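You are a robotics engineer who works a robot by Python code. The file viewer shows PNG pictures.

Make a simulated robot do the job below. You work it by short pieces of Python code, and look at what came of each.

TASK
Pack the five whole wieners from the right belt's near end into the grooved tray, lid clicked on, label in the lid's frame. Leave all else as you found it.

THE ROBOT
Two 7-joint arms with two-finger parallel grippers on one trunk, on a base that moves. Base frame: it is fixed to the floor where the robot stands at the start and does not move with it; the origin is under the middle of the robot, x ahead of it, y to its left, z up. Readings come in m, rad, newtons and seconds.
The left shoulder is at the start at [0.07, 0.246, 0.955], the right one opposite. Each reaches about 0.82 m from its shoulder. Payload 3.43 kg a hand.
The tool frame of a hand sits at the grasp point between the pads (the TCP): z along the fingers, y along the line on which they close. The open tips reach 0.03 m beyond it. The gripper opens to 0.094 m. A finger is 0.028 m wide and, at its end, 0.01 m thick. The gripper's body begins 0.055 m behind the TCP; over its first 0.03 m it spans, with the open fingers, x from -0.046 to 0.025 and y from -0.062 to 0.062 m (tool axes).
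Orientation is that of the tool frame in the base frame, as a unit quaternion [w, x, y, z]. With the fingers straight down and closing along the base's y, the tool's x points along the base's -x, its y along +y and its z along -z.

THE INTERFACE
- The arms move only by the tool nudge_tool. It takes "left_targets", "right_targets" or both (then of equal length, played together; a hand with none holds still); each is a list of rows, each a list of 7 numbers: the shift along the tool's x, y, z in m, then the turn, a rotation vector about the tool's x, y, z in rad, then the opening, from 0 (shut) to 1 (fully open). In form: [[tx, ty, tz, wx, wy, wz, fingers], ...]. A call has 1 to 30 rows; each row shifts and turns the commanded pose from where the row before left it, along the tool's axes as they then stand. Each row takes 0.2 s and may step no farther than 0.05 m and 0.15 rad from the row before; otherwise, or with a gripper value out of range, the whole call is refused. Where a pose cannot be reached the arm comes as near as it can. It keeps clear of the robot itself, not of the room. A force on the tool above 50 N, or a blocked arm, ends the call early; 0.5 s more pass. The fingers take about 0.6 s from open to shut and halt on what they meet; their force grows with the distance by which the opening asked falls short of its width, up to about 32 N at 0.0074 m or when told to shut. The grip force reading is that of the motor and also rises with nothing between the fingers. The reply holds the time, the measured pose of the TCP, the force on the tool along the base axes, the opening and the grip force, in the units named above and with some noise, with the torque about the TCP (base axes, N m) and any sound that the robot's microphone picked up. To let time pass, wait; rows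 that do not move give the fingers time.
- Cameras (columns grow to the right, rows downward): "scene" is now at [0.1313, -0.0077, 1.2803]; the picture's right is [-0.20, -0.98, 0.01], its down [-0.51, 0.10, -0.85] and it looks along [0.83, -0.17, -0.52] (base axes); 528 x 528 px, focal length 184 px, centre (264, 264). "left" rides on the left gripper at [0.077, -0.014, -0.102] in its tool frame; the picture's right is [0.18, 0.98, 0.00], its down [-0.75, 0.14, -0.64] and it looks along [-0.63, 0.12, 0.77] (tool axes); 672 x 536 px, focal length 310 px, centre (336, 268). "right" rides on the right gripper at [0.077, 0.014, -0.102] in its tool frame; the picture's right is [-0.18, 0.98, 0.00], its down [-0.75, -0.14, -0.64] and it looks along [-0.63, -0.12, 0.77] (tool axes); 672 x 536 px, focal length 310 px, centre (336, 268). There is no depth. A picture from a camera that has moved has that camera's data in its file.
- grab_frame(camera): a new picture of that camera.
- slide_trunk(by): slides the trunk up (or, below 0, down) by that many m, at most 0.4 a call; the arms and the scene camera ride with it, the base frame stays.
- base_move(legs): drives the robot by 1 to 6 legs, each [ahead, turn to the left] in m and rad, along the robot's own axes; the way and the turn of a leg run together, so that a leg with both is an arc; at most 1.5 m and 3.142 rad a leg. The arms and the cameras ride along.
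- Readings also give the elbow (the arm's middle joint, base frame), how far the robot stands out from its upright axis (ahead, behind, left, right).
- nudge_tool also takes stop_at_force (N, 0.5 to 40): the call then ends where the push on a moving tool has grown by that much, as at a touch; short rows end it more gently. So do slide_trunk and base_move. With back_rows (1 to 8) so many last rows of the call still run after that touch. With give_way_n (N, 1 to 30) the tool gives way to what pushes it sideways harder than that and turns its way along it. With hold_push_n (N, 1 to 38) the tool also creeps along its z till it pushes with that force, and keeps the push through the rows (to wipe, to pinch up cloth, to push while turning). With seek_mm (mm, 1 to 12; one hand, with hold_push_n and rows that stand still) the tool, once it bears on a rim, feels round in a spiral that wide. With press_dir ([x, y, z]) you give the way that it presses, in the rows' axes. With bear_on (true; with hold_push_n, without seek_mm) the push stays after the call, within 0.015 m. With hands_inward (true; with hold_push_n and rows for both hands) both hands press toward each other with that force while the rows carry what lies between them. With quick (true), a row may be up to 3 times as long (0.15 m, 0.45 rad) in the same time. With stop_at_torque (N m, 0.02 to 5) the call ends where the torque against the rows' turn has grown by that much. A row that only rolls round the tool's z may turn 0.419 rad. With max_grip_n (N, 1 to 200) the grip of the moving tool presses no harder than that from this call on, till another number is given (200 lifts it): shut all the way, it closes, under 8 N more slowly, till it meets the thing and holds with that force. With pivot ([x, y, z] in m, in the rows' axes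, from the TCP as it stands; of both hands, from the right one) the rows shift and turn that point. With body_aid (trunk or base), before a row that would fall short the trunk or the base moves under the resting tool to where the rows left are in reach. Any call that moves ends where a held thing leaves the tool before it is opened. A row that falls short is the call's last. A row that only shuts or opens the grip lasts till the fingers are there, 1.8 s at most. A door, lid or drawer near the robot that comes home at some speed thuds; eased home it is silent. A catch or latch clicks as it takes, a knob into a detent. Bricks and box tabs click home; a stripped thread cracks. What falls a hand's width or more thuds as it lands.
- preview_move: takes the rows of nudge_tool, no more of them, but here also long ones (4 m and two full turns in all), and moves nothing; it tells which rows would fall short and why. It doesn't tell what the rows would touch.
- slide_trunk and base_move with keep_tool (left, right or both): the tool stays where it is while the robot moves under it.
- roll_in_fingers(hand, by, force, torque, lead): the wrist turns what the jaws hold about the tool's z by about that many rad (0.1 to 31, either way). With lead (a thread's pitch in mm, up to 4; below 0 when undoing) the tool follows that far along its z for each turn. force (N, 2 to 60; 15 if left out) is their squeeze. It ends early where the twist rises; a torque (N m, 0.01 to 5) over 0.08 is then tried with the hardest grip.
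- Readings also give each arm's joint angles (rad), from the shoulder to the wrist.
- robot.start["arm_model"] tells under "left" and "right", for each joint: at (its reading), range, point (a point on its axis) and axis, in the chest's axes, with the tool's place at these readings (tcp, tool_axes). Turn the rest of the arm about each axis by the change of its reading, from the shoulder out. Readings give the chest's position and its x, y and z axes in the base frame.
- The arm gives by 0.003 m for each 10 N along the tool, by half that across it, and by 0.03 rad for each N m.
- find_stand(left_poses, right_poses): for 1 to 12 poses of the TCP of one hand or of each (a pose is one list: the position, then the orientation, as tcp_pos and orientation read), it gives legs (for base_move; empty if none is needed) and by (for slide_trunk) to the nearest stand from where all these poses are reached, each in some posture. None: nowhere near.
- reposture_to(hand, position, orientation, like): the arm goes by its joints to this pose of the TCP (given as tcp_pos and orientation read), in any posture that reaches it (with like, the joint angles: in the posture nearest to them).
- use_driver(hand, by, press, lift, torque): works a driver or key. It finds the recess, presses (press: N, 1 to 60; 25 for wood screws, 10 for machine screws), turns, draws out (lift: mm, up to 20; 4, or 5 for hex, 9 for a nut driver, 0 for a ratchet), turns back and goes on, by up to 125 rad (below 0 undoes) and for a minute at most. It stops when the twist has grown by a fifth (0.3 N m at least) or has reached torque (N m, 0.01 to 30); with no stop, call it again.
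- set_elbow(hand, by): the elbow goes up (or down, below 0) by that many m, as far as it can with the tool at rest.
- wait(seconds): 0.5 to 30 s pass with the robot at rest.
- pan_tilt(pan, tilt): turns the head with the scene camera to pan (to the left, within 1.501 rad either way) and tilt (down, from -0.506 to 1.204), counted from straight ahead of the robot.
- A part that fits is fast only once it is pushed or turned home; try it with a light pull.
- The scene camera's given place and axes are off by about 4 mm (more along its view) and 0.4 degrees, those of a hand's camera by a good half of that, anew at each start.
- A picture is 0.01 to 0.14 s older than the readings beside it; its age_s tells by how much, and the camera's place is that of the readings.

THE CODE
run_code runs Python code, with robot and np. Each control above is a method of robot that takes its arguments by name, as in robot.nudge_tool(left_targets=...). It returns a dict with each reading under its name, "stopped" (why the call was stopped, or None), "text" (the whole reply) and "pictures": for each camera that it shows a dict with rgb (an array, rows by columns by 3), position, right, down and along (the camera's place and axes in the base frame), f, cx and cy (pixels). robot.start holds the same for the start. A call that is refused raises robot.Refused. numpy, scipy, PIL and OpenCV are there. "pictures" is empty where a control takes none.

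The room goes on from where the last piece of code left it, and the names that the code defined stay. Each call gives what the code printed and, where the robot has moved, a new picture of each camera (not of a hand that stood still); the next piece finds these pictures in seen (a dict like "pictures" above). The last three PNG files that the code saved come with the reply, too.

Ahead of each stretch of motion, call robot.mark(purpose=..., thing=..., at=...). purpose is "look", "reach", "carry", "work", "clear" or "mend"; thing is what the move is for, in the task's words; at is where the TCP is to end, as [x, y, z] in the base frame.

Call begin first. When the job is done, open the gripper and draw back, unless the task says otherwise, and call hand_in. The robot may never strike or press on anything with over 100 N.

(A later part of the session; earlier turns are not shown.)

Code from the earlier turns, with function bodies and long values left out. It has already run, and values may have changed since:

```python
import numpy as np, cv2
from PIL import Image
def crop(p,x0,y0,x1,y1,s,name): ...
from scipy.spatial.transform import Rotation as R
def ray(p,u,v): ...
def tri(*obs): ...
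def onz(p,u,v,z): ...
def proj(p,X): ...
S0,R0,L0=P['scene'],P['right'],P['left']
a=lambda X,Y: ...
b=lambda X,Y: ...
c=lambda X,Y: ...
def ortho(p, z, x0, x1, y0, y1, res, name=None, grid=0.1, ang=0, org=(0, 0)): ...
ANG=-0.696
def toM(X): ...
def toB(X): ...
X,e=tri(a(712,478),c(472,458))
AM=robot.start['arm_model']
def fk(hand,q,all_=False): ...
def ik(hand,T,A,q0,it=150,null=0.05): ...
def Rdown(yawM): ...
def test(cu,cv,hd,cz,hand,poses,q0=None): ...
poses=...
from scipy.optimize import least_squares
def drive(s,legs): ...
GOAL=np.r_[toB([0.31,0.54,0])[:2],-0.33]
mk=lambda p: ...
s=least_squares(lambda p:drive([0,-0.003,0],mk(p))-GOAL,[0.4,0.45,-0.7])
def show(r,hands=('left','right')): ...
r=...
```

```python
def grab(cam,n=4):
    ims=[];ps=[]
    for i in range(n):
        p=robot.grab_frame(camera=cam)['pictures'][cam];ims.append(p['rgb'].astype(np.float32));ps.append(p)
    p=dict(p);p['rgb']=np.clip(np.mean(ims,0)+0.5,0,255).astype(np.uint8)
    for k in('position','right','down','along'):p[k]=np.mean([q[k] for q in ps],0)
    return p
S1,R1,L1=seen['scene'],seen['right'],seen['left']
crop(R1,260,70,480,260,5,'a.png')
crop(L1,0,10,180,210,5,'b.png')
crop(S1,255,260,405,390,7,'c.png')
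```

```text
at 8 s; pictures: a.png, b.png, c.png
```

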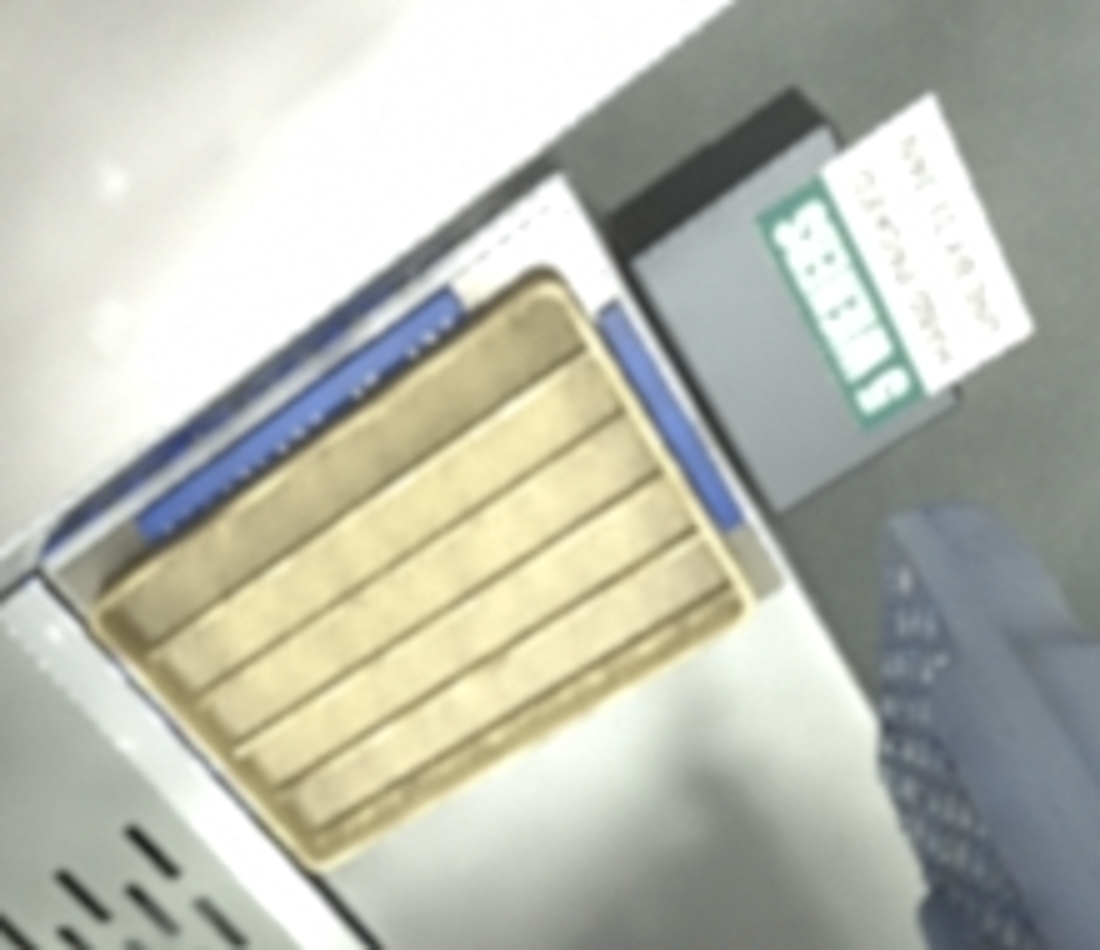

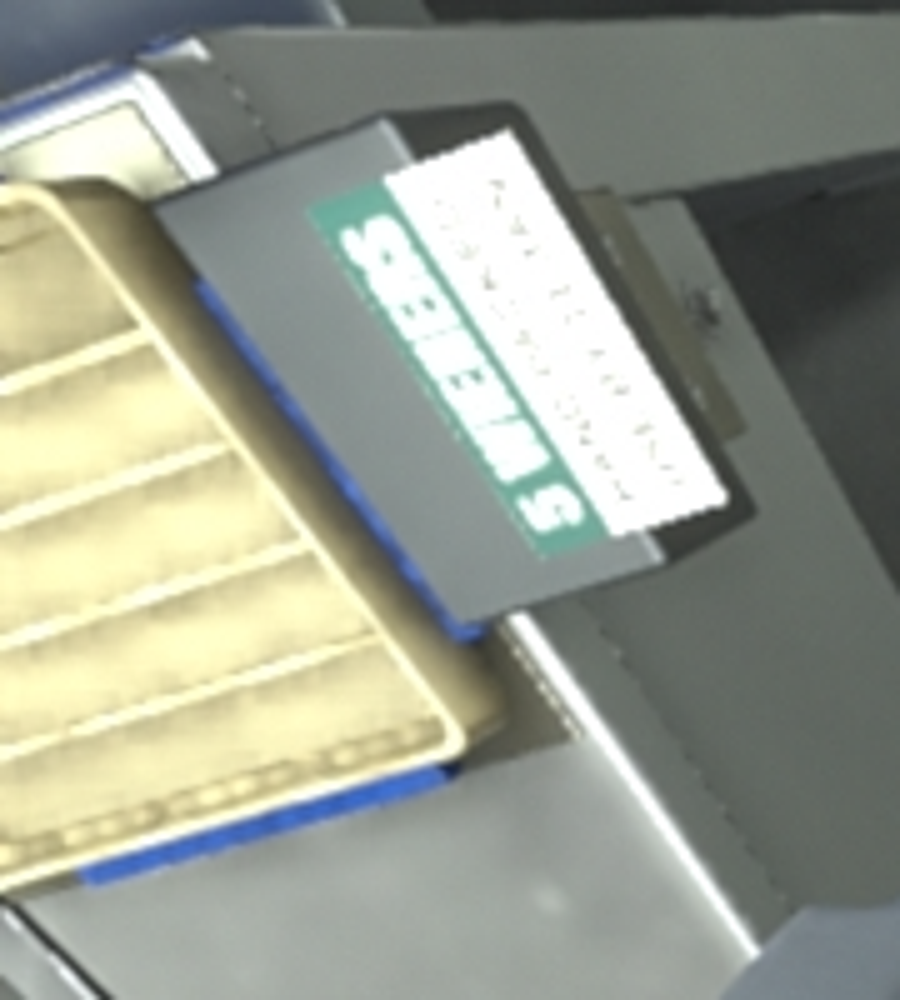

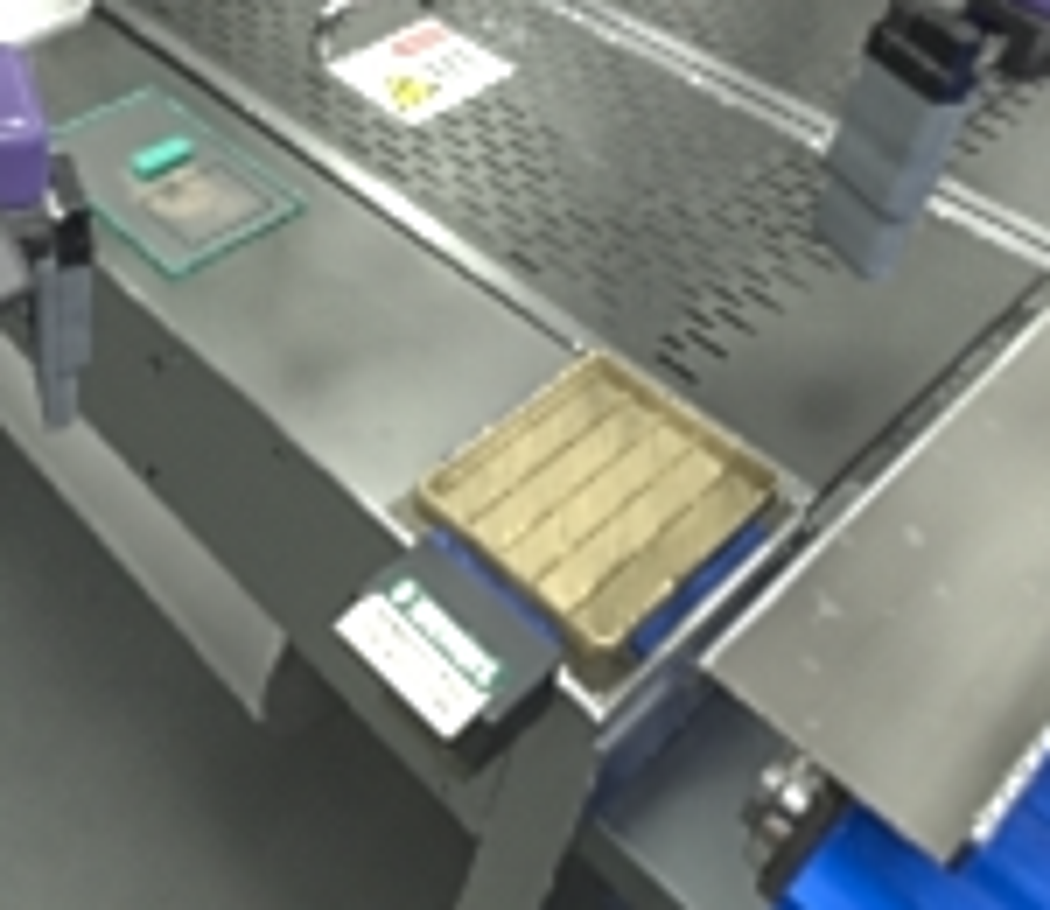

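```python
ra=lambda X,Y:(R1,260+X/5,70+Y/5)
la=lambda X,Y:(L1,0+X/5,10+Y/5)
sa=lambda X,Y:(S1,255+X/7,260+Y/7)
OBS={
'lab_nr':[ra(933,93),la(511,129),sa(447,740)],
'lab_nl':[ra(1036,328),la(730,499),sa(335,627)],
'lab_fr':[ra(756,217),la(305,209),sa(513,668)],
'lab_fl':[ra(867,432),la(545,560),sa(402,570)],
'blk_nr':[ra(828,125),la(386,117)],
'blk_nl':[ra(960,402),la(664,561)],
'blk_fr':[ra(630,262),la(155,205)],
'blk_fl':[ra(778,512),la(460,627)],
'tray_nr':[ra(553,283),la(40,192),sa(600,642)],
'tray_nl':[ra(748,606),la(459,750),sa(422,492)],
'tray_fr':[ra(93,612),sa(775,485)],
'tray_fl':[ra(317,868),sa(597,352)],
'rail_nl':[(R1,407,69),sa(703,662)],
'table_nr':[ra(562,172),la(143,70),sa(600,722)],
}
for n,o in OBS.items():
    X,e=tri(*o);X2,e2=tri(*o[:2]);print(n,toM(X),e,toM(X2),e2)
ortho(R1,0.85,0.55,0.95,0.55,0.9,0.0004,'a.png',ang=ANG,grid=0.05)
```

```text
lab_nr [0.6074 0.6629 0.8436] [0.0081, 0.001, 0.009] [0.6066 0.6668 0.849 ] [0.0031, 0.0031]
lab_nl [0.6057 0.7334 0.8443] [0.0066, 0.0013, 0.0078] [0.6054 0.7363 0.8485] [0.0024, 0.0024]
lab_fr [0.6567 0.6644 0.8485] [0.006, 0.0015, 0.0072] [0.6554 0.6678 0.851 ] [0.0022, 0.0022]
lab_fl [0.6553 0.734  0.847 ] [0.0053, 0.0019, 0.007] [0.6545 0.737  0.8494] [0.0016, 0.0016]
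blk_nr [0.6307 0.6592 0.8474] [0.0031, 0.0031] [0.6307 0.6592 0.8474] [0.0031, 0.0031]
blk_nl [0.6295 0.7444 0.847 ] [0.0022, 0.0022] [0.6295 0.7444 0.847 ] [0.0022, 0.0022]
blk_fr [0.6873 0.6598 0.8479] [0.0023, 0.0023] [0.6873 0.6598 0.8479] [0.0023, 0.0023]
blk_fl [0.6853 0.7451 0.8483] [0.0013, 0.0013] [0.6853 0.7451 0.8483] [0.0013, 0.0013]
tray_nr [0.7079 0.6491 0.8454] [0.0063, 0.0015, 0.0077] [0.7066 0.6525 0.8499] [0.002, 0.002]
tray_nl [0.707  0.7655 0.8437] [0.0048, 0.0051, 0.0096] [0.7063 0.7692 0.8476] [0.0005, 0.0005]
tray_fr [0.8698 0.649  0.8476] [0.0079, 0.0079] [0.8698 0.649  0.8476] [0.0079, 0.0079]
tray_fl [0.8648 0.7615 0.8577] [0.0053, 0.0053] [0.8648 0.7615 0.8577] [0.0053, 0.0053]
rail_nl [0.6486 0.591  0.963 ] [0.008, 0.008] [0.6486 0.591  0.963 ] [0.008, 0.008]
table_nr [0.6937 0.6327 0.8145] [0.0082, 0.0019, 0.0098] [0.6919 0.6372 0.8208] [0.0026, 0.0026]
at 8 s; pictures: a.png
```

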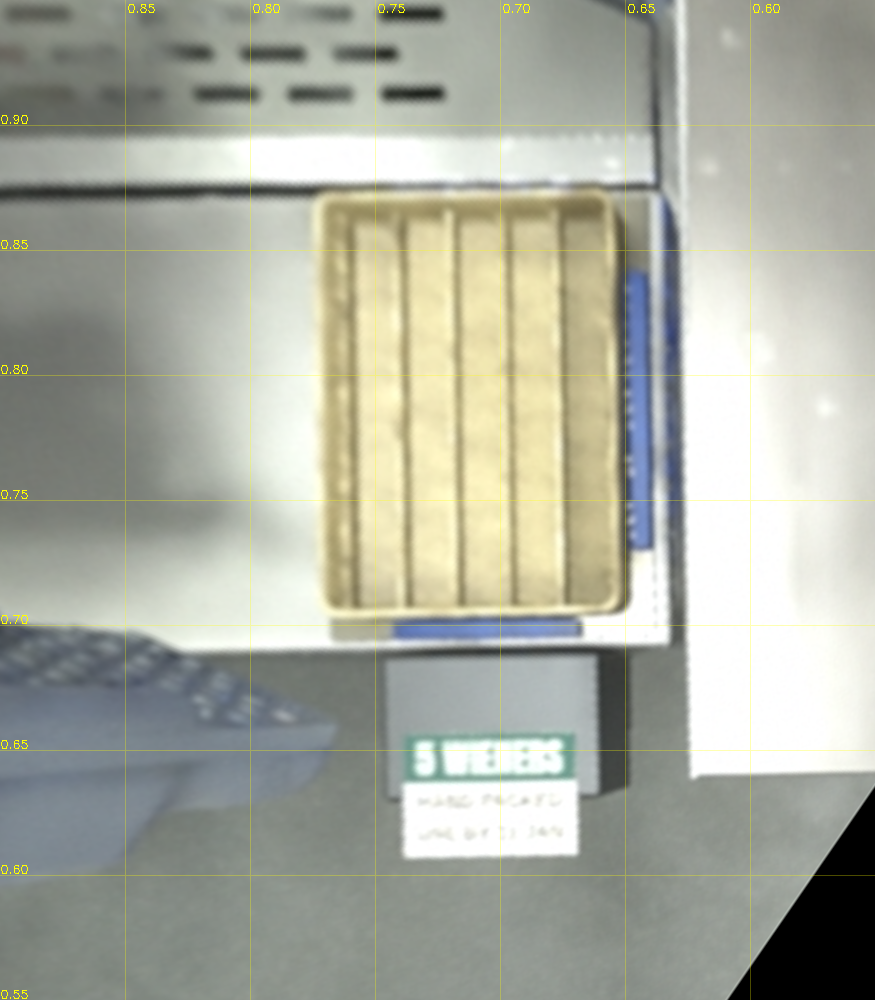

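```python
cur=r['robot x, y, heading']
mk=lambda p:[[p[0],p[1]],[0.10,p[2]]]
s=least_squares(lambda p:(drive(cur,mk(p))-GOAL),[0.13,0,-0.7]);legs=[[float(a_) for a_ in l] for l in mk(s.x)];print(legs)
r=robot.base_move(legs=legs);print(r['text']);show(r)
```

```text
[[0.13398638353037967, -0.025598369026769603], [0.1, -0.7574016309732304]]
t: 11.6
left_tcp_pos: [1.0218, 0.05, 1.136]
left_orientation: [0.0, 0.166, 0.986, -0.001]
left_wrist_force: [0.0, 0.7, -0.7]
left_torque: [0.01, 0.0, 0.0]
left_gripper_width: 0.0944
left_grip_force: 0.0
left_joint angles: [2.73, -0.157, 0.634, 1.414, 0.333, -1.555, 1.131]
left_elbow: [0.8415, 0.3274, 1.3835]
right_tcp_pos: [0.8717, -0.294, 1.182]
right_orientation: [0.002, 0.165, 0.986, -0.002]
right_wrist_force: [0.5, -0.1, 0.4]
right_torque: [-0.02, -0.01, 0.01]
right_gripper_width: 0.094
right_grip_force: 0.1
right_joint angles: [2.936, -0.168, -0.564, 1.693, 0.742, -1.632, -0.099]
right_elbow: [0.6614, -0.0346, 1.4135]
trunk travel left (down, up): [-0.715, 0.125]
robot x, y, heading: [0.5899, 0.2215, -0.333]
stands out: [0.524, 0.272, 0.309, 0.455]
chest position: [0.5884, 0.2179, 1.1343]
chest axes: [[0.9457, -0.3249, 0.0], [0.3249, 0.9457, -0.0001], [0.0, 0.0001, 1.0]]
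head pan, tilt: [-0.201, 0.559]
t 11.6 stopped: None
  left M [0.7521 0.6935 1.136 ] F [0.0, 0.7, -0.7] T [0.01, 0.0, 0.0] w 0.0944 g 0.0 q [2.73, -0.157, 0.634, 1.414, 0.333, -1.555, 1.131] elb [0.44 0.79 1.38]
  right M [0.8575 0.3333 1.182 ] F [0.5, -0.1, 0.4] T [-0.02, -0.01, 0.01] w 0.094 g 0.1 q [2.936, -0.168, -0.564, 1.693, 0.742, -1.632, -0.099] elb [0.53 0.4  1.41]
at 12 s; pictures: scene, right, left
```

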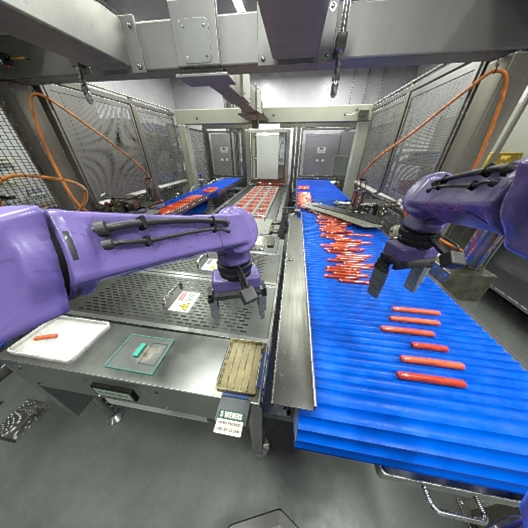

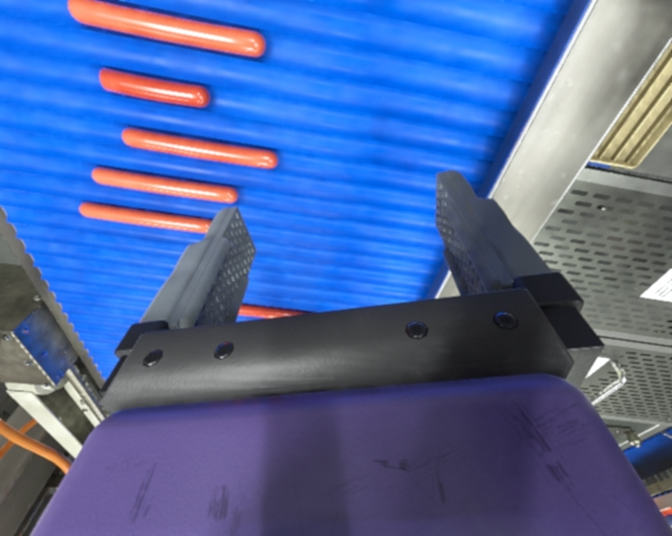

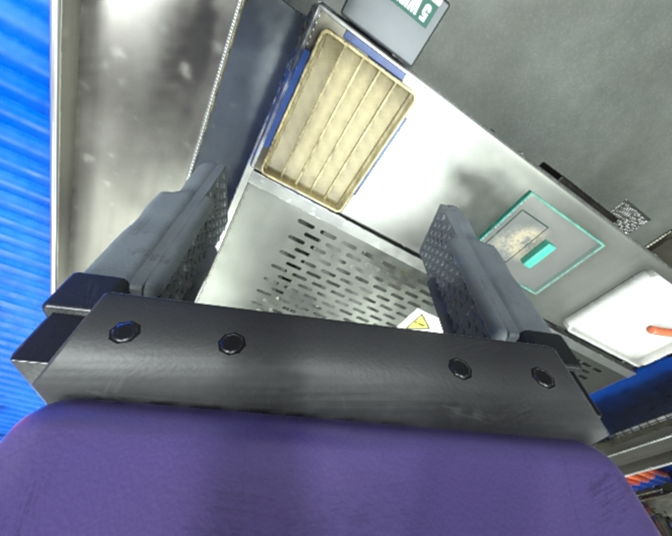

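```python
S2,R2,L2=grab('scene'),grab('right'),grab('left')
crop(S2,370,295,480,400,9,'a.png')
crop(R2,50,0,300,250,4,'b.png')
crop(L2,240,0,460,230,4.5,'c.png')
```

```text
at 12 s; pictures: a.png, b.png, c.png
```

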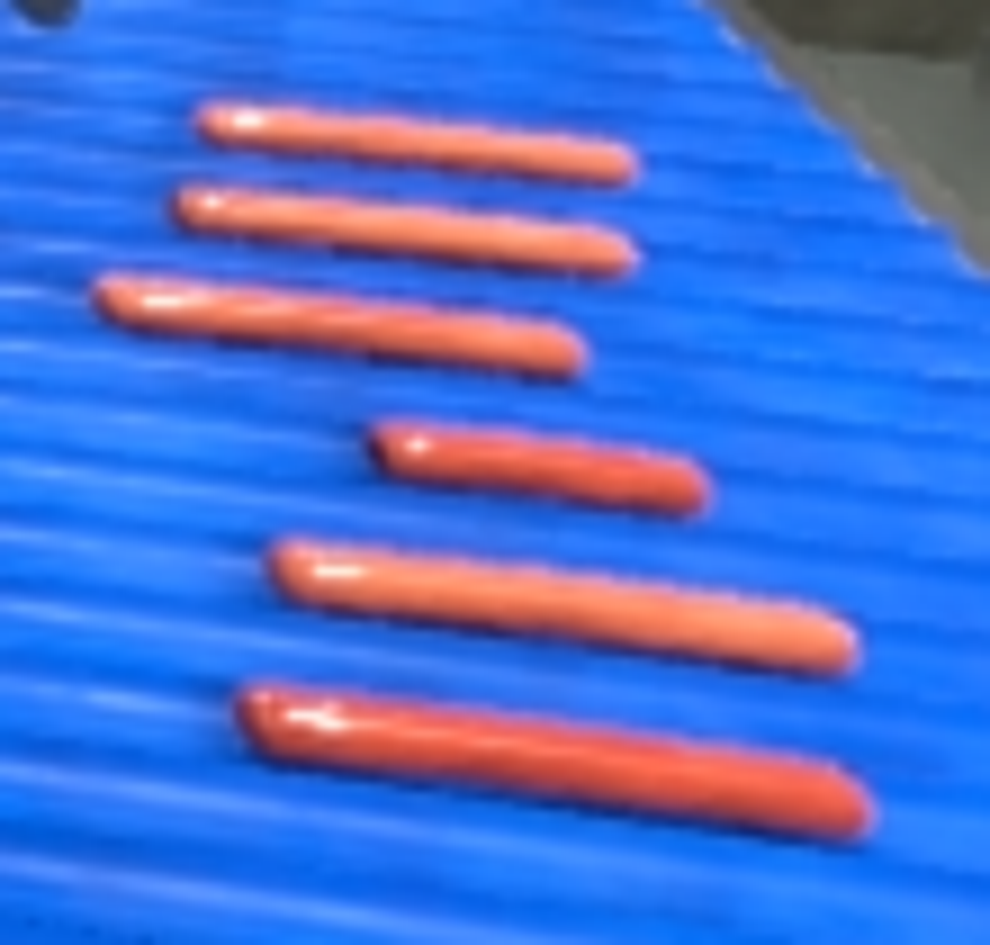

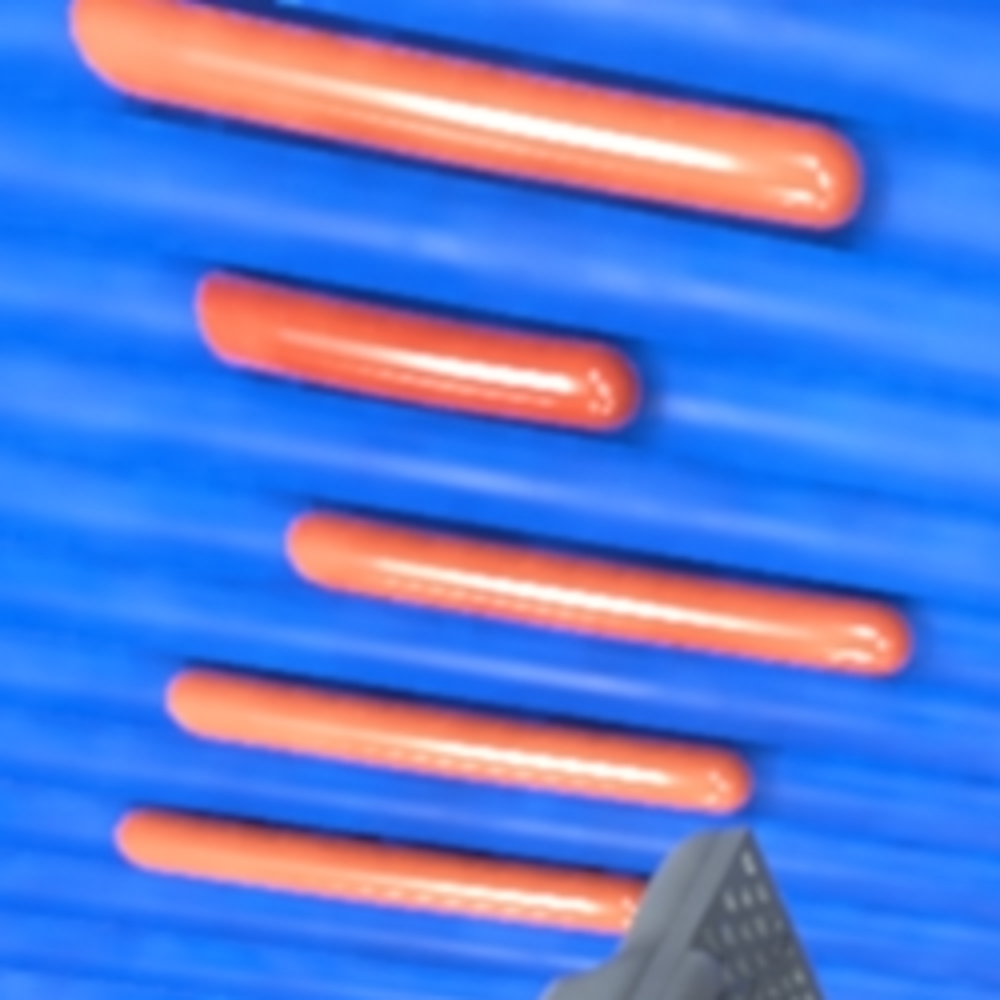

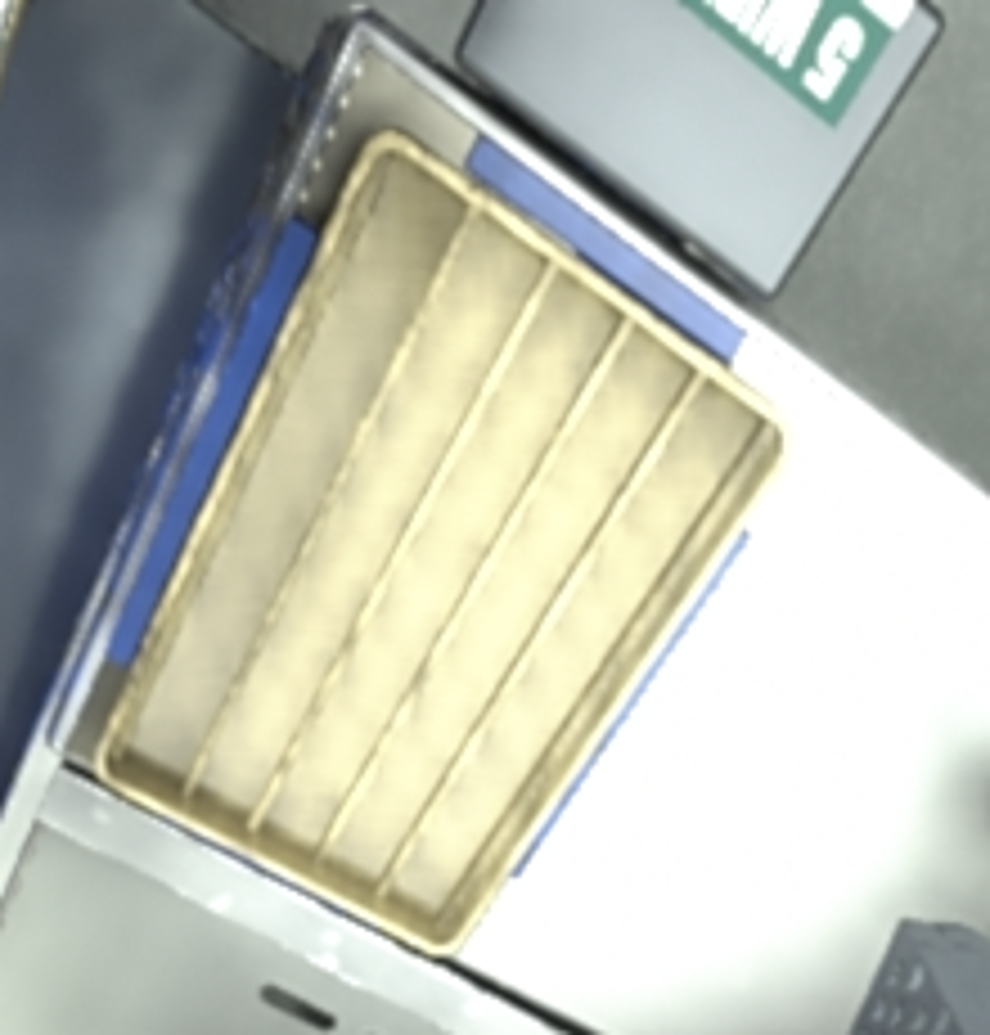

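```python
crop(L2,470,180,620,305,7,'a.png')
crop(S2,95,320,185,385,11,'b.png')
crop(S2,200,330,320,445,9,'c.png')
```

```text
at 12 s; pictures: a.png, b.png, c.png
```

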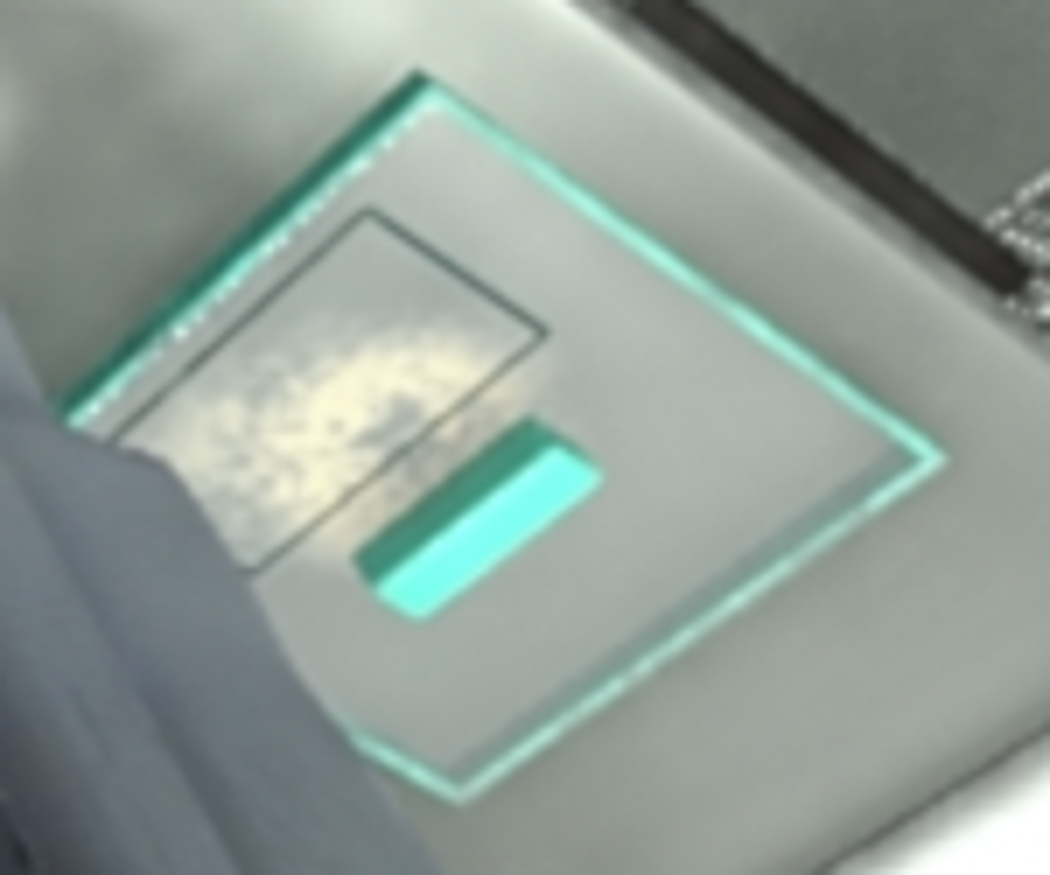

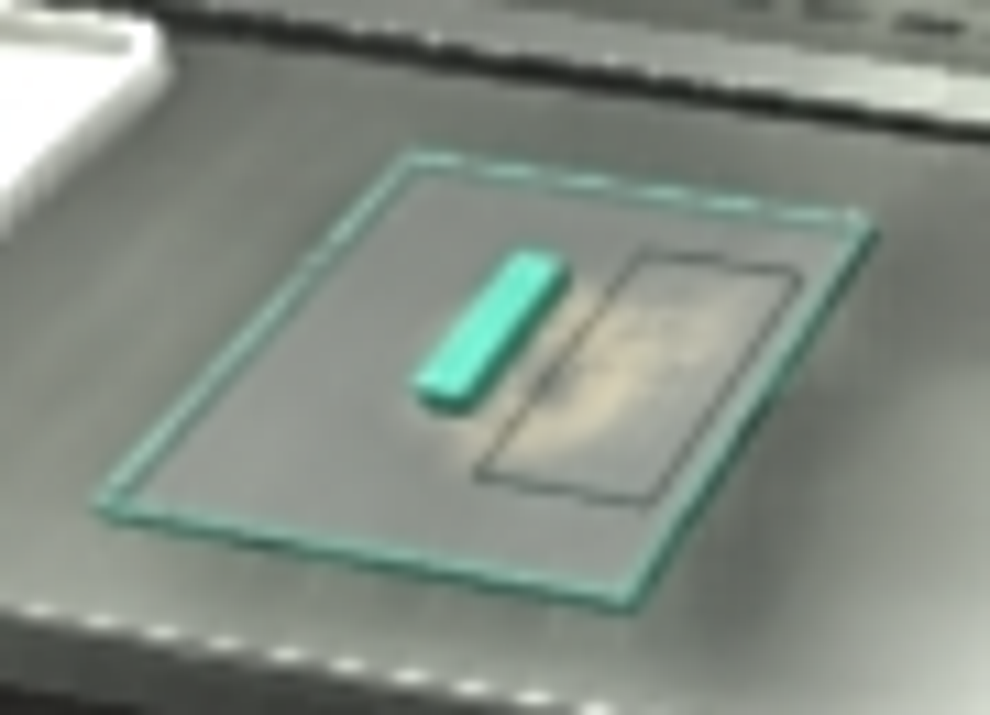

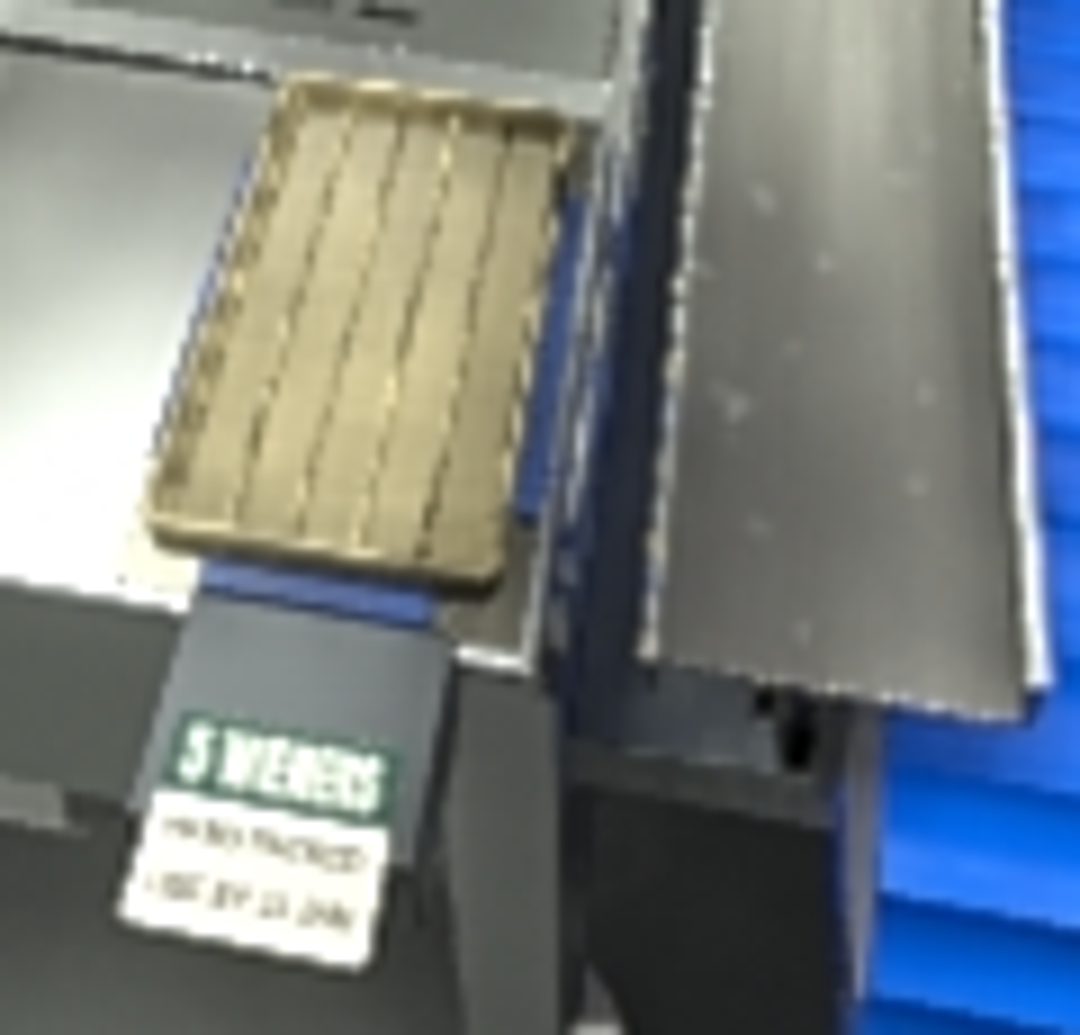

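```python
for p,n in((S0,'scene'),(S1,'scene'),(S2,'scene'),(L0,'left'),(L1,'left'),(L2,'left'),(R0,'right'),(R1,'right'),(R2,'right')):p['cam']=n
l2t=lambda X,Y:(L2,240+X/4.5,0+Y/4.5)
l2l=lambda X,Y:(L2,470+X/7,180+Y/7)
s2l=lambda X,Y:(S2,95+X/11,320+Y/11)
s2t=lambda X,Y:(S2,200+X/9,330+Y/9)
s2w=lambda X,Y:(S2,370+X/9,295+Y/9)
r2w=lambda X,Y:(R2,50+X/4,0+Y/4)
OBS['lab_nr']+=[s2t(366,971),c(467,213)];OBS['lab_nl']+=[s2t(115,918),c(573,275)];OBS['lab_fr']+=[s2t(403,750),c(345,290)];OBS['lab_fl']+=[s2t(176,710),l2t(836,127),c(446,346)]
OBS['blk_nl']+=[l2t(940,22)];OBS['blk_fl']+=[l2t(768,294)];OBS['blk_fr']+=[l2t(461,54)]
OBS['tray_nr']+=[l2t(383,140),s2t(492,577)];OBS['tray_nl']+=[l2t(780,430),s2t(154,517)];OBS['tray_fr']+=[l2t(103,772),s2t(570,120)];OBS['tray_fl']+=[l2t(447,950),s2t(286,79)]
OBS['rail_nl']+=[s2t(640,657),c(472,458)]
OBS['lid_nr']=[l2l(432,84),s2l(634,598),c(596,543)]
OBS['lid_nl']=[l2l(947,459),s2l(90,500)]
OBS['lid_fl']=[l2l(462,804),s2l(408,150),sa(150,88),c(540,745)]
OBS['lid_fr']=[s2l(875,214),c(352,663),sa(306,202)]
OBS['fr_nr']=[l2l(369,210),s2l(652,500)]
OBS['fr_nl']=[l2l(548,332),s2l(478,474)]
OBS['h_c']=[l2l(489,531),s2l(487,324),sa(162,153)]
def edgepts(p,box,seed):
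    x0,y0,x1,y1=box;im=p['rgb'][y0:y1,x0:x1].astype(np.float32)
    d=im[...,0]-im[...,2];s=6
    d=cv2.resize(d,None,fx=s,fy=s,interpolation=cv2.INTER_CUBIC)
    m=(d>-15).astype(np.uint8)
    cs,_=cv2.findContours(m,cv2.RETR_EXTERNAL,cv2.CHAIN_APPROX_NONE)
    for cc in cs:
        if cv2.pointPolygonTest(cc,((seed[0]-x0)*s,(seed[1]-y0)*s),False)>=0:
            q=cc[:,0].astype(float);ok=(q[:,0]>s)&(q[:,1]>s)&(q[:,0]<m.shape[1]-s)&(q[:,1]<m.shape[0]-s)
            q=(q[ok]+0.5)/s+[x0,y0];return q[::max(1,len(q)//80)]
CAP={}
for n,s_,r_ in [('w1',(540,760),None),('w2',(560,605),(460,100)),('w4',(340,325),(600,595)),('w5',(400,230),(460,740)),('w6',(420,143),(380,870))]:
    CAP[n]=[(S2,edgepts(S2,(370,295,480,400),s2w(*s_)[1:]))]
    if r_:
        q=edgepts(R2,(50,0,300,250) if n!='w6' else (50,190,200,250),r2w(*r_)[1:]);CAP[n].append((R2,q))
def corr(p,cp):
    B=np.c_[p['right'],p['down'],p['along']];U,_,V=np.linalg.svd(B);B=U@V
    B2=B@R.from_rotvec(cp[:3]).as_matrix();q=dict(p)
    q['position']=p['position']+B@cp[3:6];q['right'],q['down'],q['along']=B2.T;return q
def capres(p,q,A,B,rad):
    d=p['along']+np.outer((q[:,0]-p['cx'])/p['f'],p['right'])+np.outer((q[:,1]-p['cy'])/p['f'],p['down']);d/=np.linalg.norm(d,axis=1)[:,None]
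    a_=A-p['position'];e=B-A
    ap=a_-d*(d@a_)[:,None];ep=e-d*(d@e)[:,None]
    t=np.clip(-(ap*ep).sum(1)/(ep*ep).sum(1),0,1)
    dist=np.linalg.norm(ap+t[:,None]*ep,axis=1);rng=np.linalg.norm(a_+t[:,None]*e,axis=1)
    return (dist-rad)/rng*p['f']
CAMS=['scene','left','right'];SIG={'scene':(np.radians(0.35),0.004),'left':(np.radians(0.2),0.002),'right':(np.radians(0.2),0.002)}
W0={'w1':[0.765,0.2],'w2':[0.815,0.165],'w4':[0.915,0.18],'w5':[0.97,0.14],'w6':[1.02,0.11]}
def capAB(w):
    c_=toB(w[:3]);e=toB([-np.sin(w[3]),np.cos(w[3]),0]);return c_-e*w[4],c_+e*w[4]
EXTRA=[]
def BA(verbose=True):
    names=list(OBS);wn=list(CAP)
    pics={}
    for n in names:
        for o in OBS[n]:pics[id(o[0])]=o[0]
    for n in wn:
        for o in CAP[n]:pics[id(o[0])]=o[0]
    pk=list(pics)
    x0=np.r_[np.zeros(18+6*len(pk)),np.concatenate([tri(*OBS[n])[0] for n in names]),np.concatenate([W0[n]+[0.96,0,0.068,0.009] for n in wn])]
    o1=18+6*len(pk);o2=o1+3*len(names)
    def f(x,det=False):
        res=[];cp={}
        for i,cn in enumerate(CAMS):
            cp[cn]=x[6*i:6*i+6];res+=[cp[cn][:3]/SIG[cn][0],cp[cn][3:]/SIG[cn][1]]
        pc={}
        for i,k in enumerate(pk):
            d=x[18+6*i:24+6*i];pc[k]=corr(pics[k],cp[pics[k]['cam']]+d);res+=[d[:3]/0.001,d[3:]/0.0005]
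        D={}
        for i,n in enumerate(names):
            X=x[o1+3*i:o1+3*i+3];D[n]=[]
            for p,u,v in OBS[n]:
                e=proj(pc[id(p)],X)-[u,v];res.append(e/0.4);D[n].append(round(float(np.linalg.norm(e)),1))
        for i,n in enumerate(wn):
            w=x[o2+6*i:o2+6*i+6];A,B=capAB(w);D[n]=[]
            for p,q in CAP[n]:
                e=capres(pc[id(p)],q,A,B,w[5]);res.append(e/1.0);D[n].append(round(float(e.std()),2))
        for ex in EXTRA:res.append(ex(cp))
        return D if det else np.concatenate(res)
    s=least_squares(f,x0,loss='soft_l1',x_scale=0.003,max_nfev=40)
    x=s.x;D=f(x,True);sd=np.sqrt(np.diag(np.linalg.inv(s.jac.T@s.jac)))
    CP={cn:x[6*i:6*i+6] for i,cn in enumerate(CAMS)}
    PT={n:toM(x[o1+3*i:o1+3*i+3]) for i,n in enumerate(names)};WW={n:x[o2+6*i:o2+6*i+6] for i,n in enumerate(wn)}
    if verbose:
        for i,cn in enumerate(CAMS):print(cn,np.degrees(CP[cn][:3]).round(2),(CP[cn][3:]*1e3).round(1),'+-',np.degrees(sd[6*i:6*i+3]).round(2),(sd[6*i+3:6*i+6]*1e3).round(1))
        for i,k in enumerate(pk):print(' pic',pics[k]['cam'],(x[18+6*i:24+6*i]*1e3).round(1))
        for i,n in enumerate(names):print(n,PT[n],(sd[o1+3*i:o1+3*i+3]*1e3).round(1),D[n])
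        for n in wn:print(n,WW[n],D[n])
    return CP,PT,WW
CP,PT,WW=BA()
```

```text
scene [ 0.19 -0.43 -0.15] [-1.5 -1.   9. ] +- [0.19 0.2  0.14] [2.3 2.5 2.4]
left [-0.03  0.3   0.13] [-0.5  0.1  2.9] +- [0.17 0.18 0.13] [1.5 1.6 2.9]
right [ 0.01 -0.05 -0.25] [-1.1  0.  -8. ] +- [0.15 0.12 0.14] [1.5 1.5 3. ]
 pic right [-0.1 -0.1 -0.4 -0.1  0.1 -0.1]
 pic left [ 0.  -0.1  0.2 -0.2 -0.1  0.1]
 pic scene [-0.1 -0.3  0.6 -0.2  0.1  0. ]
 pic scene [ 0.2  0.2 -0.7  0.2 -0.1  0. ]
 pic right [-0.1 -0.   0.2  0.   0.  -0. ]
 pic left [-0.   0.3 -0.   0.1  0.1 -0. ]
 pic right [ 0.2  0.  -0.  -0.  -0.1  0. ]
lab_nr [0.6051 0.6667 0.8435] [1.8 1.4 3.8] [0.4, 0.0, 0.4, 0.4, 0.2]
lab_nl [0.6032 0.7371 0.845 ] [1.9 1.6 3.9] [0.3, 0.3, 0.3, 0.5, 0.3]
lab_fr [0.6552 0.6683 0.8439] [1.9 1.5 3.8] [0.5, 0.1, 1.2, 0.2, 0.3]
lab_fl [0.6534 0.7384 0.8443] [2.  1.6 3.9] [0.3, 0.1, 0.5, 0.6, 0.2, 0.7]
blk_nr [0.6297 0.6592 0.8413] [1.8 1.4 3.9] [0.3, 0.2]
blk_nl [0.6279 0.7456 0.8424] [2.  1.6 3.9] [0.2, 0.2, 0.1]
blk_fr [0.6866 0.6605 0.8417] [1.9 1.4 3.9] [0.9, 0.0, 0.4]
blk_fl [0.6852 0.7468 0.8419] [2.1 1.6 4. ] [0.3, 0.3, 0.3]
tray_nr [0.7079 0.6533 0.8415] [2.  1.4 3.9] [0.5, 0.2, 0.5, 0.6, 0.6]
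tray_nl [0.7057 0.7695 0.8403] [2.3 1.7 4. ] [0.3, 3.2, 0.3, 1.0, 0.3]
tray_fr [0.8812 0.6583 0.8326] [3.1 1.9 5.1] [0.6, 0.2, 0.4, 0.4]
tray_fl [0.8763 0.7759 0.8395] [3.6 1.8 5.3] [0.2, 0.4, 0.3, 0.8]
rail_nl [0.6468 0.5952 0.9615] [1.7 1.3 3.4] [0.1, 0.3, 1.0, 0.0]
table_nr [0.6929 0.6372 0.8119] [2.  1.4 4.1] [0.1, 0.0, 0.4]
lid_nr [0.7126 1.0005 0.8232] [3.6 3.3 5. ] [0.2, 0.5, 0.3]
lid_nl [0.7102 1.1857 0.8243] [5.  5.  5.7] [0.0, 0.1]
lid_fl [0.8409 1.1865 0.8256] [5.9 4.5 5.5] [0.2, 0.1, 0.3, 0.1]
lid_fr [0.8427 1.0015 0.8254] [4.3 3.1 4.8] [0.6, 0.2, 0.1]
fr_nr [0.7375 1.0086 0.8303] [4.2 3.5 5.7] [0.0, 0.0]
fr_nl [0.7367 1.0697 0.8287] [4.6 4.  5.7] [0.1, 0.1]
h_c [0.7756 1.0929 0.8421] [4.9 3.9 5.5] [0.0, 0.1, 0.2]
w1 [0.5061 0.5191 1.3726 0.0237 0.0114 0.0014] [0.1]
w2 [0.815  0.1806 0.9608 0.0204 0.069  0.0089] [0.12, 0.32]
w4 [0.9125 0.1984 0.964  0.0188 0.0685 0.0088] [0.09, 0.23]
w5 [0.9598 0.1574 0.967  0.0171 0.0676 0.0086] [0.09, 0.21]
w6 [1.0049 0.132  0.9704 0.0151 0.0674 0.0084] [0.09, 0.16]
at 12 s; pictures: none, as the robot has not moved
```

```python
for p in(S0,L0,R0):p['st']=0
for p in(S1,L1,R1):p['st']=1
def und(p,q,cp):
    q=np.asarray(q,float);c_=np.array([p['cx'],p['cy']]);n=(q-c_)/p['f'];r2=(n*n).sum(-1,keepdims=True)
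    return c_+p['f']*n*(1+cp[6]+cp[7]*r2)
LEVEL=[['lab_nr','lab_nl','lab_fr','lab_fl'],['blk_nr','blk_nl','blk_fr','blk_fl'],['tray_nr','tray_nl','tray_fr','tray_fl'],['lid_nr','lid_nl','lid_fr','lid_fl','fr_nr','fr_nl']]
OBS['tray_nl']=[o for o in OBS['tray_nl'] if o[0] is not L1]
def BA(verbose=True,sf=1e-5,sk=1e-5,so=1e-5):
    names=list(OBS);wn=list(CAP);pics={}
    for n in names:
        for o in OBS[n]:pics[id(o[0])]=o[0]
    for n in wn:
        for o in CAP[n]:pics[id(o[0])]=o[0]
    pk=list(pics)
    o0=30;o1=o0+6*len(pk);o2=o1+3*len(names)
    x0=np.r_[np.zeros(o1),np.concatenate([tri(*OBS[n])[0] for n in names]),np.concatenate([W0[n]+[0.96,0,0.068,0.009] for n in wn])]
    def f(x,det=False):
        res=[];cp={}
        for i,cn in enumerate(CAMS):
            cp[cn]=x[8*i:8*i+8];res+=[cp[cn][:3]/SIG[cn][0],cp[cn][3:6]/SIG[cn][1]*[1,1,0.6],cp[cn][6:]/[sf,sk]]
        res.append(x[24:30]/so)
        pc={}
        for i,k in enumerate(pk):
            d=x[o0+6*i:o0+6+6*i];q=corr(pics[k],cp[pics[k]['cam']][:6]+d);res+=[d[:3]/0.001,d[3:]/0.0005]
            st=pics[k].get('st',2)
            if st<2:
                od=x[24+3*st:27+3*st];Rz=R.from_euler('z',od[2]).as_matrix();c0=np.array([[0,0,0],[0.365,0.154,0]][st])
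                q['position']=Rz@(q['position']-c0)+c0+[od[0],od[1],0]
                for kk in('right','down','along'):q[kk]=Rz@q[kk]
            pc[k]=q
        npri=sum(len(a_) for a_ in res)
        D={};Z={}
        for i,n in enumerate(names):
            X=x[o1+3*i:o1+3*i+3];D[n]=[];Z[n]=X[2]
            for p,u,v in OBS[n]:
                e=proj(pc[id(p)],X)-und(p,[u,v],cp[p['cam']]);res.append(e/0.35);D[n].append(round(float(np.linalg.norm(e)),1))
        for g in LEVEL:
            z=np.array([Z[n] for n in g]);res.append((z-z.mean())/0.0003)
        W=x[o2:].reshape(-1,6)
        res+=[(W[:,2]-W[:,2].mean())/0.0003,(W[:,4]-W[:,4].mean())/0.001,(W[:,5]-W[:,5].mean())/0.0002]
        for i,n in enumerate(wn):
            w=W[i];A,B=capAB(w);D[n]=[]
            for p,q in CAP[n]:
                e=capres(pc[id(p)],und(p,q,cp[p['cam']]),A,B,w[5]);res.append(e/1.2);D[n].append(round(float(e.std()),2))
        for ex in EXTRA:res.append(ex(cp))
        return D if det else np.concatenate(res)
    s=least_squares(f,x0,x_scale=0.003,max_nfev=25)
    x=s.x;D=f(x,True);sd=np.sqrt(np.diag(np.linalg.inv(s.jac.T@s.jac)))
    CP={cn:x[8*i:8*i+8] for i,cn in enumerate(CAMS)}
    PT={n:toM(x[o1+3*i:o1+3*i+3]) for i,n in enumerate(names)};WW={n:x[o2+6*i:o2+6*i+6] for i,n in enumerate(wn)}
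    print('COST',s.cost,'odo',x[24:30]*1e3)
    for i,cn in enumerate(CAMS):print(cn,np.degrees(CP[cn][:3]).round(2),(CP[cn][3:]*1e3).round(1),'+-',np.degrees(sd[8*i:8*i+3]).round(2),(sd[8*i+3:8*i+8]*1e3).round(1))
    if verbose:
        for i,n in enumerate(names):print(n,PT[n],(sd[o1+3*i:o1+3*i+3]*1e3).round(1),D[n])
        for n in wn:print(n,WW[n],D[n])
    return CP,PT,WW
for kw in [dict(),dict(so=0.008),dict(sf=0.01,sk=0.02)]:
    CP,PT,WW=BA(False,**kw);print(kw,PT['tray_nr'],PT['tray_fl'],WW['w1'],WW['w6'])
CP,PT,WW=BA(True,sf=0.01,sk=0.02,so=0.008)
```

```text
COST 79.70853882288321 odo [-0.      0.0001 -0.      0.      0.      0.    ]
scene [ 0.11 -0.46 -0.09] [-0.8 -0.4 11.4  0.   0. ] +- [0.15 0.14 0.11] [1.7 2.2 1.7 0.  0. ]
left [0.04 0.25 0.15] [-0.5 -0.1  5.   0.  -0. ] +- [0.15 0.11 0.1 ] [1.3 1.5 2.  0.  0. ]
right [ 0.03 -0.11 -0.33] [-0.4  0.2 -6.4 -0.  -0. ] +- [0.13 0.1  0.1 ] [1.2 1.4 1.9 0.  0. ]
{} [0.7086 0.6538 0.8391] [0.8762 0.7759 0.8389] [0.7667 0.208  0.9579 0.0235 0.0693 0.0088] [1.0151 0.1245 0.9579 0.0166 0.0693 0.0088]
COST 77.47303223088132 odo [ 0.4442  5.7969 -4.1994  0.6099  1.7184 -0.858 ]
scene [ 0.09 -0.35 -0.05] [-1.7 -0.6 10.7  0.   0. ] +- [0.15 0.15 0.12] [2.1 2.2 3.  0.  0. ]
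left [0.06 0.15 0.25] [ 0.1 -0.1  4.9  0.  -0. ] +- [0.16 0.13 0.13] [1.7 1.6 2.4 0.  0. ]
right [ 0.08 -0.14 -0.3 ] [-0.8 -0.1 -6.8  0.   0. ] +- [0.14 0.14 0.13] [1.8 1.6 2.3 0.  0. ]
{'so': 0.008} [0.7081 0.654  0.8389] [0.876  0.7758 0.8387] [0.766  0.207  0.957  0.0216 0.0695 0.0088] [1.0149 0.1231 0.957  0.0161 0.0694 0.0088]
COST 78.54083453536157 odo [-0.      0.0001 -0.      0.     -0.      0.    ]
scene [ 0.12 -0.46 -0.1 ] [-0.9 -0.2 12.1  0.9 -0. ] +- [0.16 0.14 0.11] [1.7 2.2 2.8 4.4 3.7]
left [0.05 0.21 0.12] [ 0.   0.1  4.8  1.5 -2.8] +- [0.15 0.12 0.11] [1.3 1.5 2.4 5.2 2.1]
right [ 0.03 -0.1  -0.32] [-0.3  0.2 -6.2 -0.3 -0.2] +- [0.13 0.13 0.1 ] [1.3 1.4 2.3 4.8 3.3]
{'sf': 0.01, 'sk': 0.02} [0.7087 0.654  0.8388] [0.8762 0.7761 0.8386] [0.7669 0.2081 0.9575 0.0237 0.0693 0.0088] [1.0153 0.1246 0.9575 0.0166 0.0692 0.0088]
COST 75.63892248620238 odo [ 0.8601  7.8479 -6.     -0.0432  2.3316 -2.114 ]
scene [ 0.06 -0.31 -0.09] [-2.  -0.5 10.  -2.1 -1.3] +- [0.17 0.16 0.13] [2.2 2.3 3.7 5.4 4. ]
left [0.09 0.08 0.21] [ 0.1 -0.1  3.8 -2.1 -4. ] +- [0.16 0.14 0.13] [1.7 1.6 2.6 6.1 2.3]
right [ 0.09 -0.19 -0.36] [-0.8 -0.  -5.5 -0.1  1.9] +- [0.14 0.15 0.14] [1.8 1.6 2.6 5.3 3.7]
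lab_nr [0.6053 0.6676 0.841 ] [2.3 2.2 4.3] [0.4, 0.3, 0.5, 0.5, 0.3]
lab_nl [0.6039 0.738  0.8415] [2.5 2.5 4.3] [0.1, 0.3, 0.3, 0.5, 0.6]
lab_fr [0.6556 0.6691 0.8412] [2.4 2.1 4.3] [0.4, 0.1, 1.1, 0.2, 0.4]
lab_fl [0.6542 0.7391 0.8413] [2.6 2.4 4.3] [0.3, 0.1, 0.4, 0.5, 0.2, 0.6]
blk_nr [0.6299 0.66   0.8386] [2.3 2.1 4.4] [0.3, 0.3]
blk_nl [0.6287 0.7464 0.8388] [2.6 2.5 4.4] [0.3, 0.3, 0.1]
blk_fr [0.6872 0.6611 0.8386] [2.5 2.  4.4] [0.8, 0.2, 0.4]
blk_fl [0.686  0.7474 0.8387] [2.7 2.3 4.4] [0.4, 0.4, 0.3]
tray_nr [0.7085 0.6538 0.8377] [2.5 1.9 4.5] [0.3, 0.3, 0.5, 0.3, 0.6]
tray_nl [0.7066 0.7693 0.8376] [2.9 2.4 4.5] [0.7, 0.3, 0.5, 0.3]
tray_fr [0.8781 0.6572 0.8374] [3.2 1.9 4.5] [0.6, 1.0, 0.7, 0.4]
tray_fl [0.8767 0.7755 0.8376] [3.8 2.1 4.5] [0.2, 0.3, 0.4, 0.7]
rail_nl [0.6468 0.5963 0.9589] [2.1 1.9 3.5] [0.2, 0.4, 0.6, 0.2]
table_nr [0.6934 0.6378 0.8084] [2.5 1.9 4.8] [0.1, 0.1, 0.4]
lid_nr [0.7145 1.0001 0.8206] [4.3 3.8 5.2] [0.3, 0.3, 0.5]
lid_nl [0.7132 1.1857 0.8206] [5.5 5.4 5.2] [0.2, 0.4]
lid_fl [0.8441 1.1875 0.8207] [6.4 4.7 5.2] [0.2, 0.2, 0.3, 0.3]
lid_fr [0.8454 1.0028 0.8207] [5.3 3.4 5.2] [0.5, 0.3, 0.1]
fr_nr [0.7406 1.014  0.8207] [4.6 3.8 5.2] [0.3, 0.6]
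fr_nl [0.7398 1.0742 0.8207] [4.9 4.3 5.2] [0.2, 0.4]
h_c [0.7783 1.0941 0.8374] [5.7 4.4 5.6] [0.0, 0.2, 0.2]
w1 [0.7666 0.2066 0.9563 0.0233 0.0696 0.0088] [0.1]
w2 [0.8166 0.1783 0.9562 0.0195 0.0699 0.009 ] [0.17, 0.32]
w4 [0.9165 0.1952 0.9563 0.0195 0.0699 0.0089] [0.1, 0.23]
w5 [0.9667 0.1517 0.9563 0.0185 0.0698 0.0089] [0.14, 0.21]
w6 [1.0157 0.1226 0.9563 0.017  0.0696 0.0088] [0.14, 0.16]
at 12 s; pictures: none, as the robot has not moved
```

```python
def mosaic(items,name,cols=None):
    ims=[np.asarray(Image.fromarray(p['rgb'][y0:y1,x0:x1]).resize((int((x1-x0)*s),int((y1-y0)*s)),Image.BICUBIC)) for p,x0,y0,x1,y1,s in items]
    Image.fromarray(np.hstack(ims)).save(name)
mosaic([(R2,190,190,270,290,7),(R2,420,160,500,260,7)],'a.png')
mosaic([(L1,165,150,245,250,7),(L2,405,190,485,290,7)],'b.png')
ims=[]
for p,pts in((R2,[(152,357),(223,350),(417,329),(506,320)]),(L2,[(124,331),(232,343),(460,368),(543,377)])):
    ims.append(np.hstack([cv2.resize(np.clip(p['rgb'][y-15:y+15,x-20:x+20]*2.0,0,255).astype(np.uint8),None,fx=7,fy=7,interpolation=cv2.INTER_CUBIC) for x,y in pts]))
Image.fromarray(np.vstack(ims)).save('c.png')
def toolR(r,h):
    q=r[h+'_orientation'];return R.from_quat([q[1],q[2],q[3],q[0]]).as_matrix()
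for h,p in(('left',L2),('right',R2)):
    A=toolR(r,h);print(h,A.T@(p['position']-r[h+'_tcp_pos']),A.T@p['right'],A.T@p['down'],A.T@p['along'])
```

```text
left [ 0.0766 -0.016  -0.1017] [ 0.1859  0.9826 -0.0007] [-0.7535  0.1421 -0.6419] [-0.6307  0.1198  0.7668]
right [ 0.0763  0.0127 -0.1012] [-0.185   0.9827 -0.0007] [-0.7558 -0.1428 -0.6392] [-0.6281 -0.1178  0.7691]
at 12 s; pictures: a.png, b.png, c.png
```

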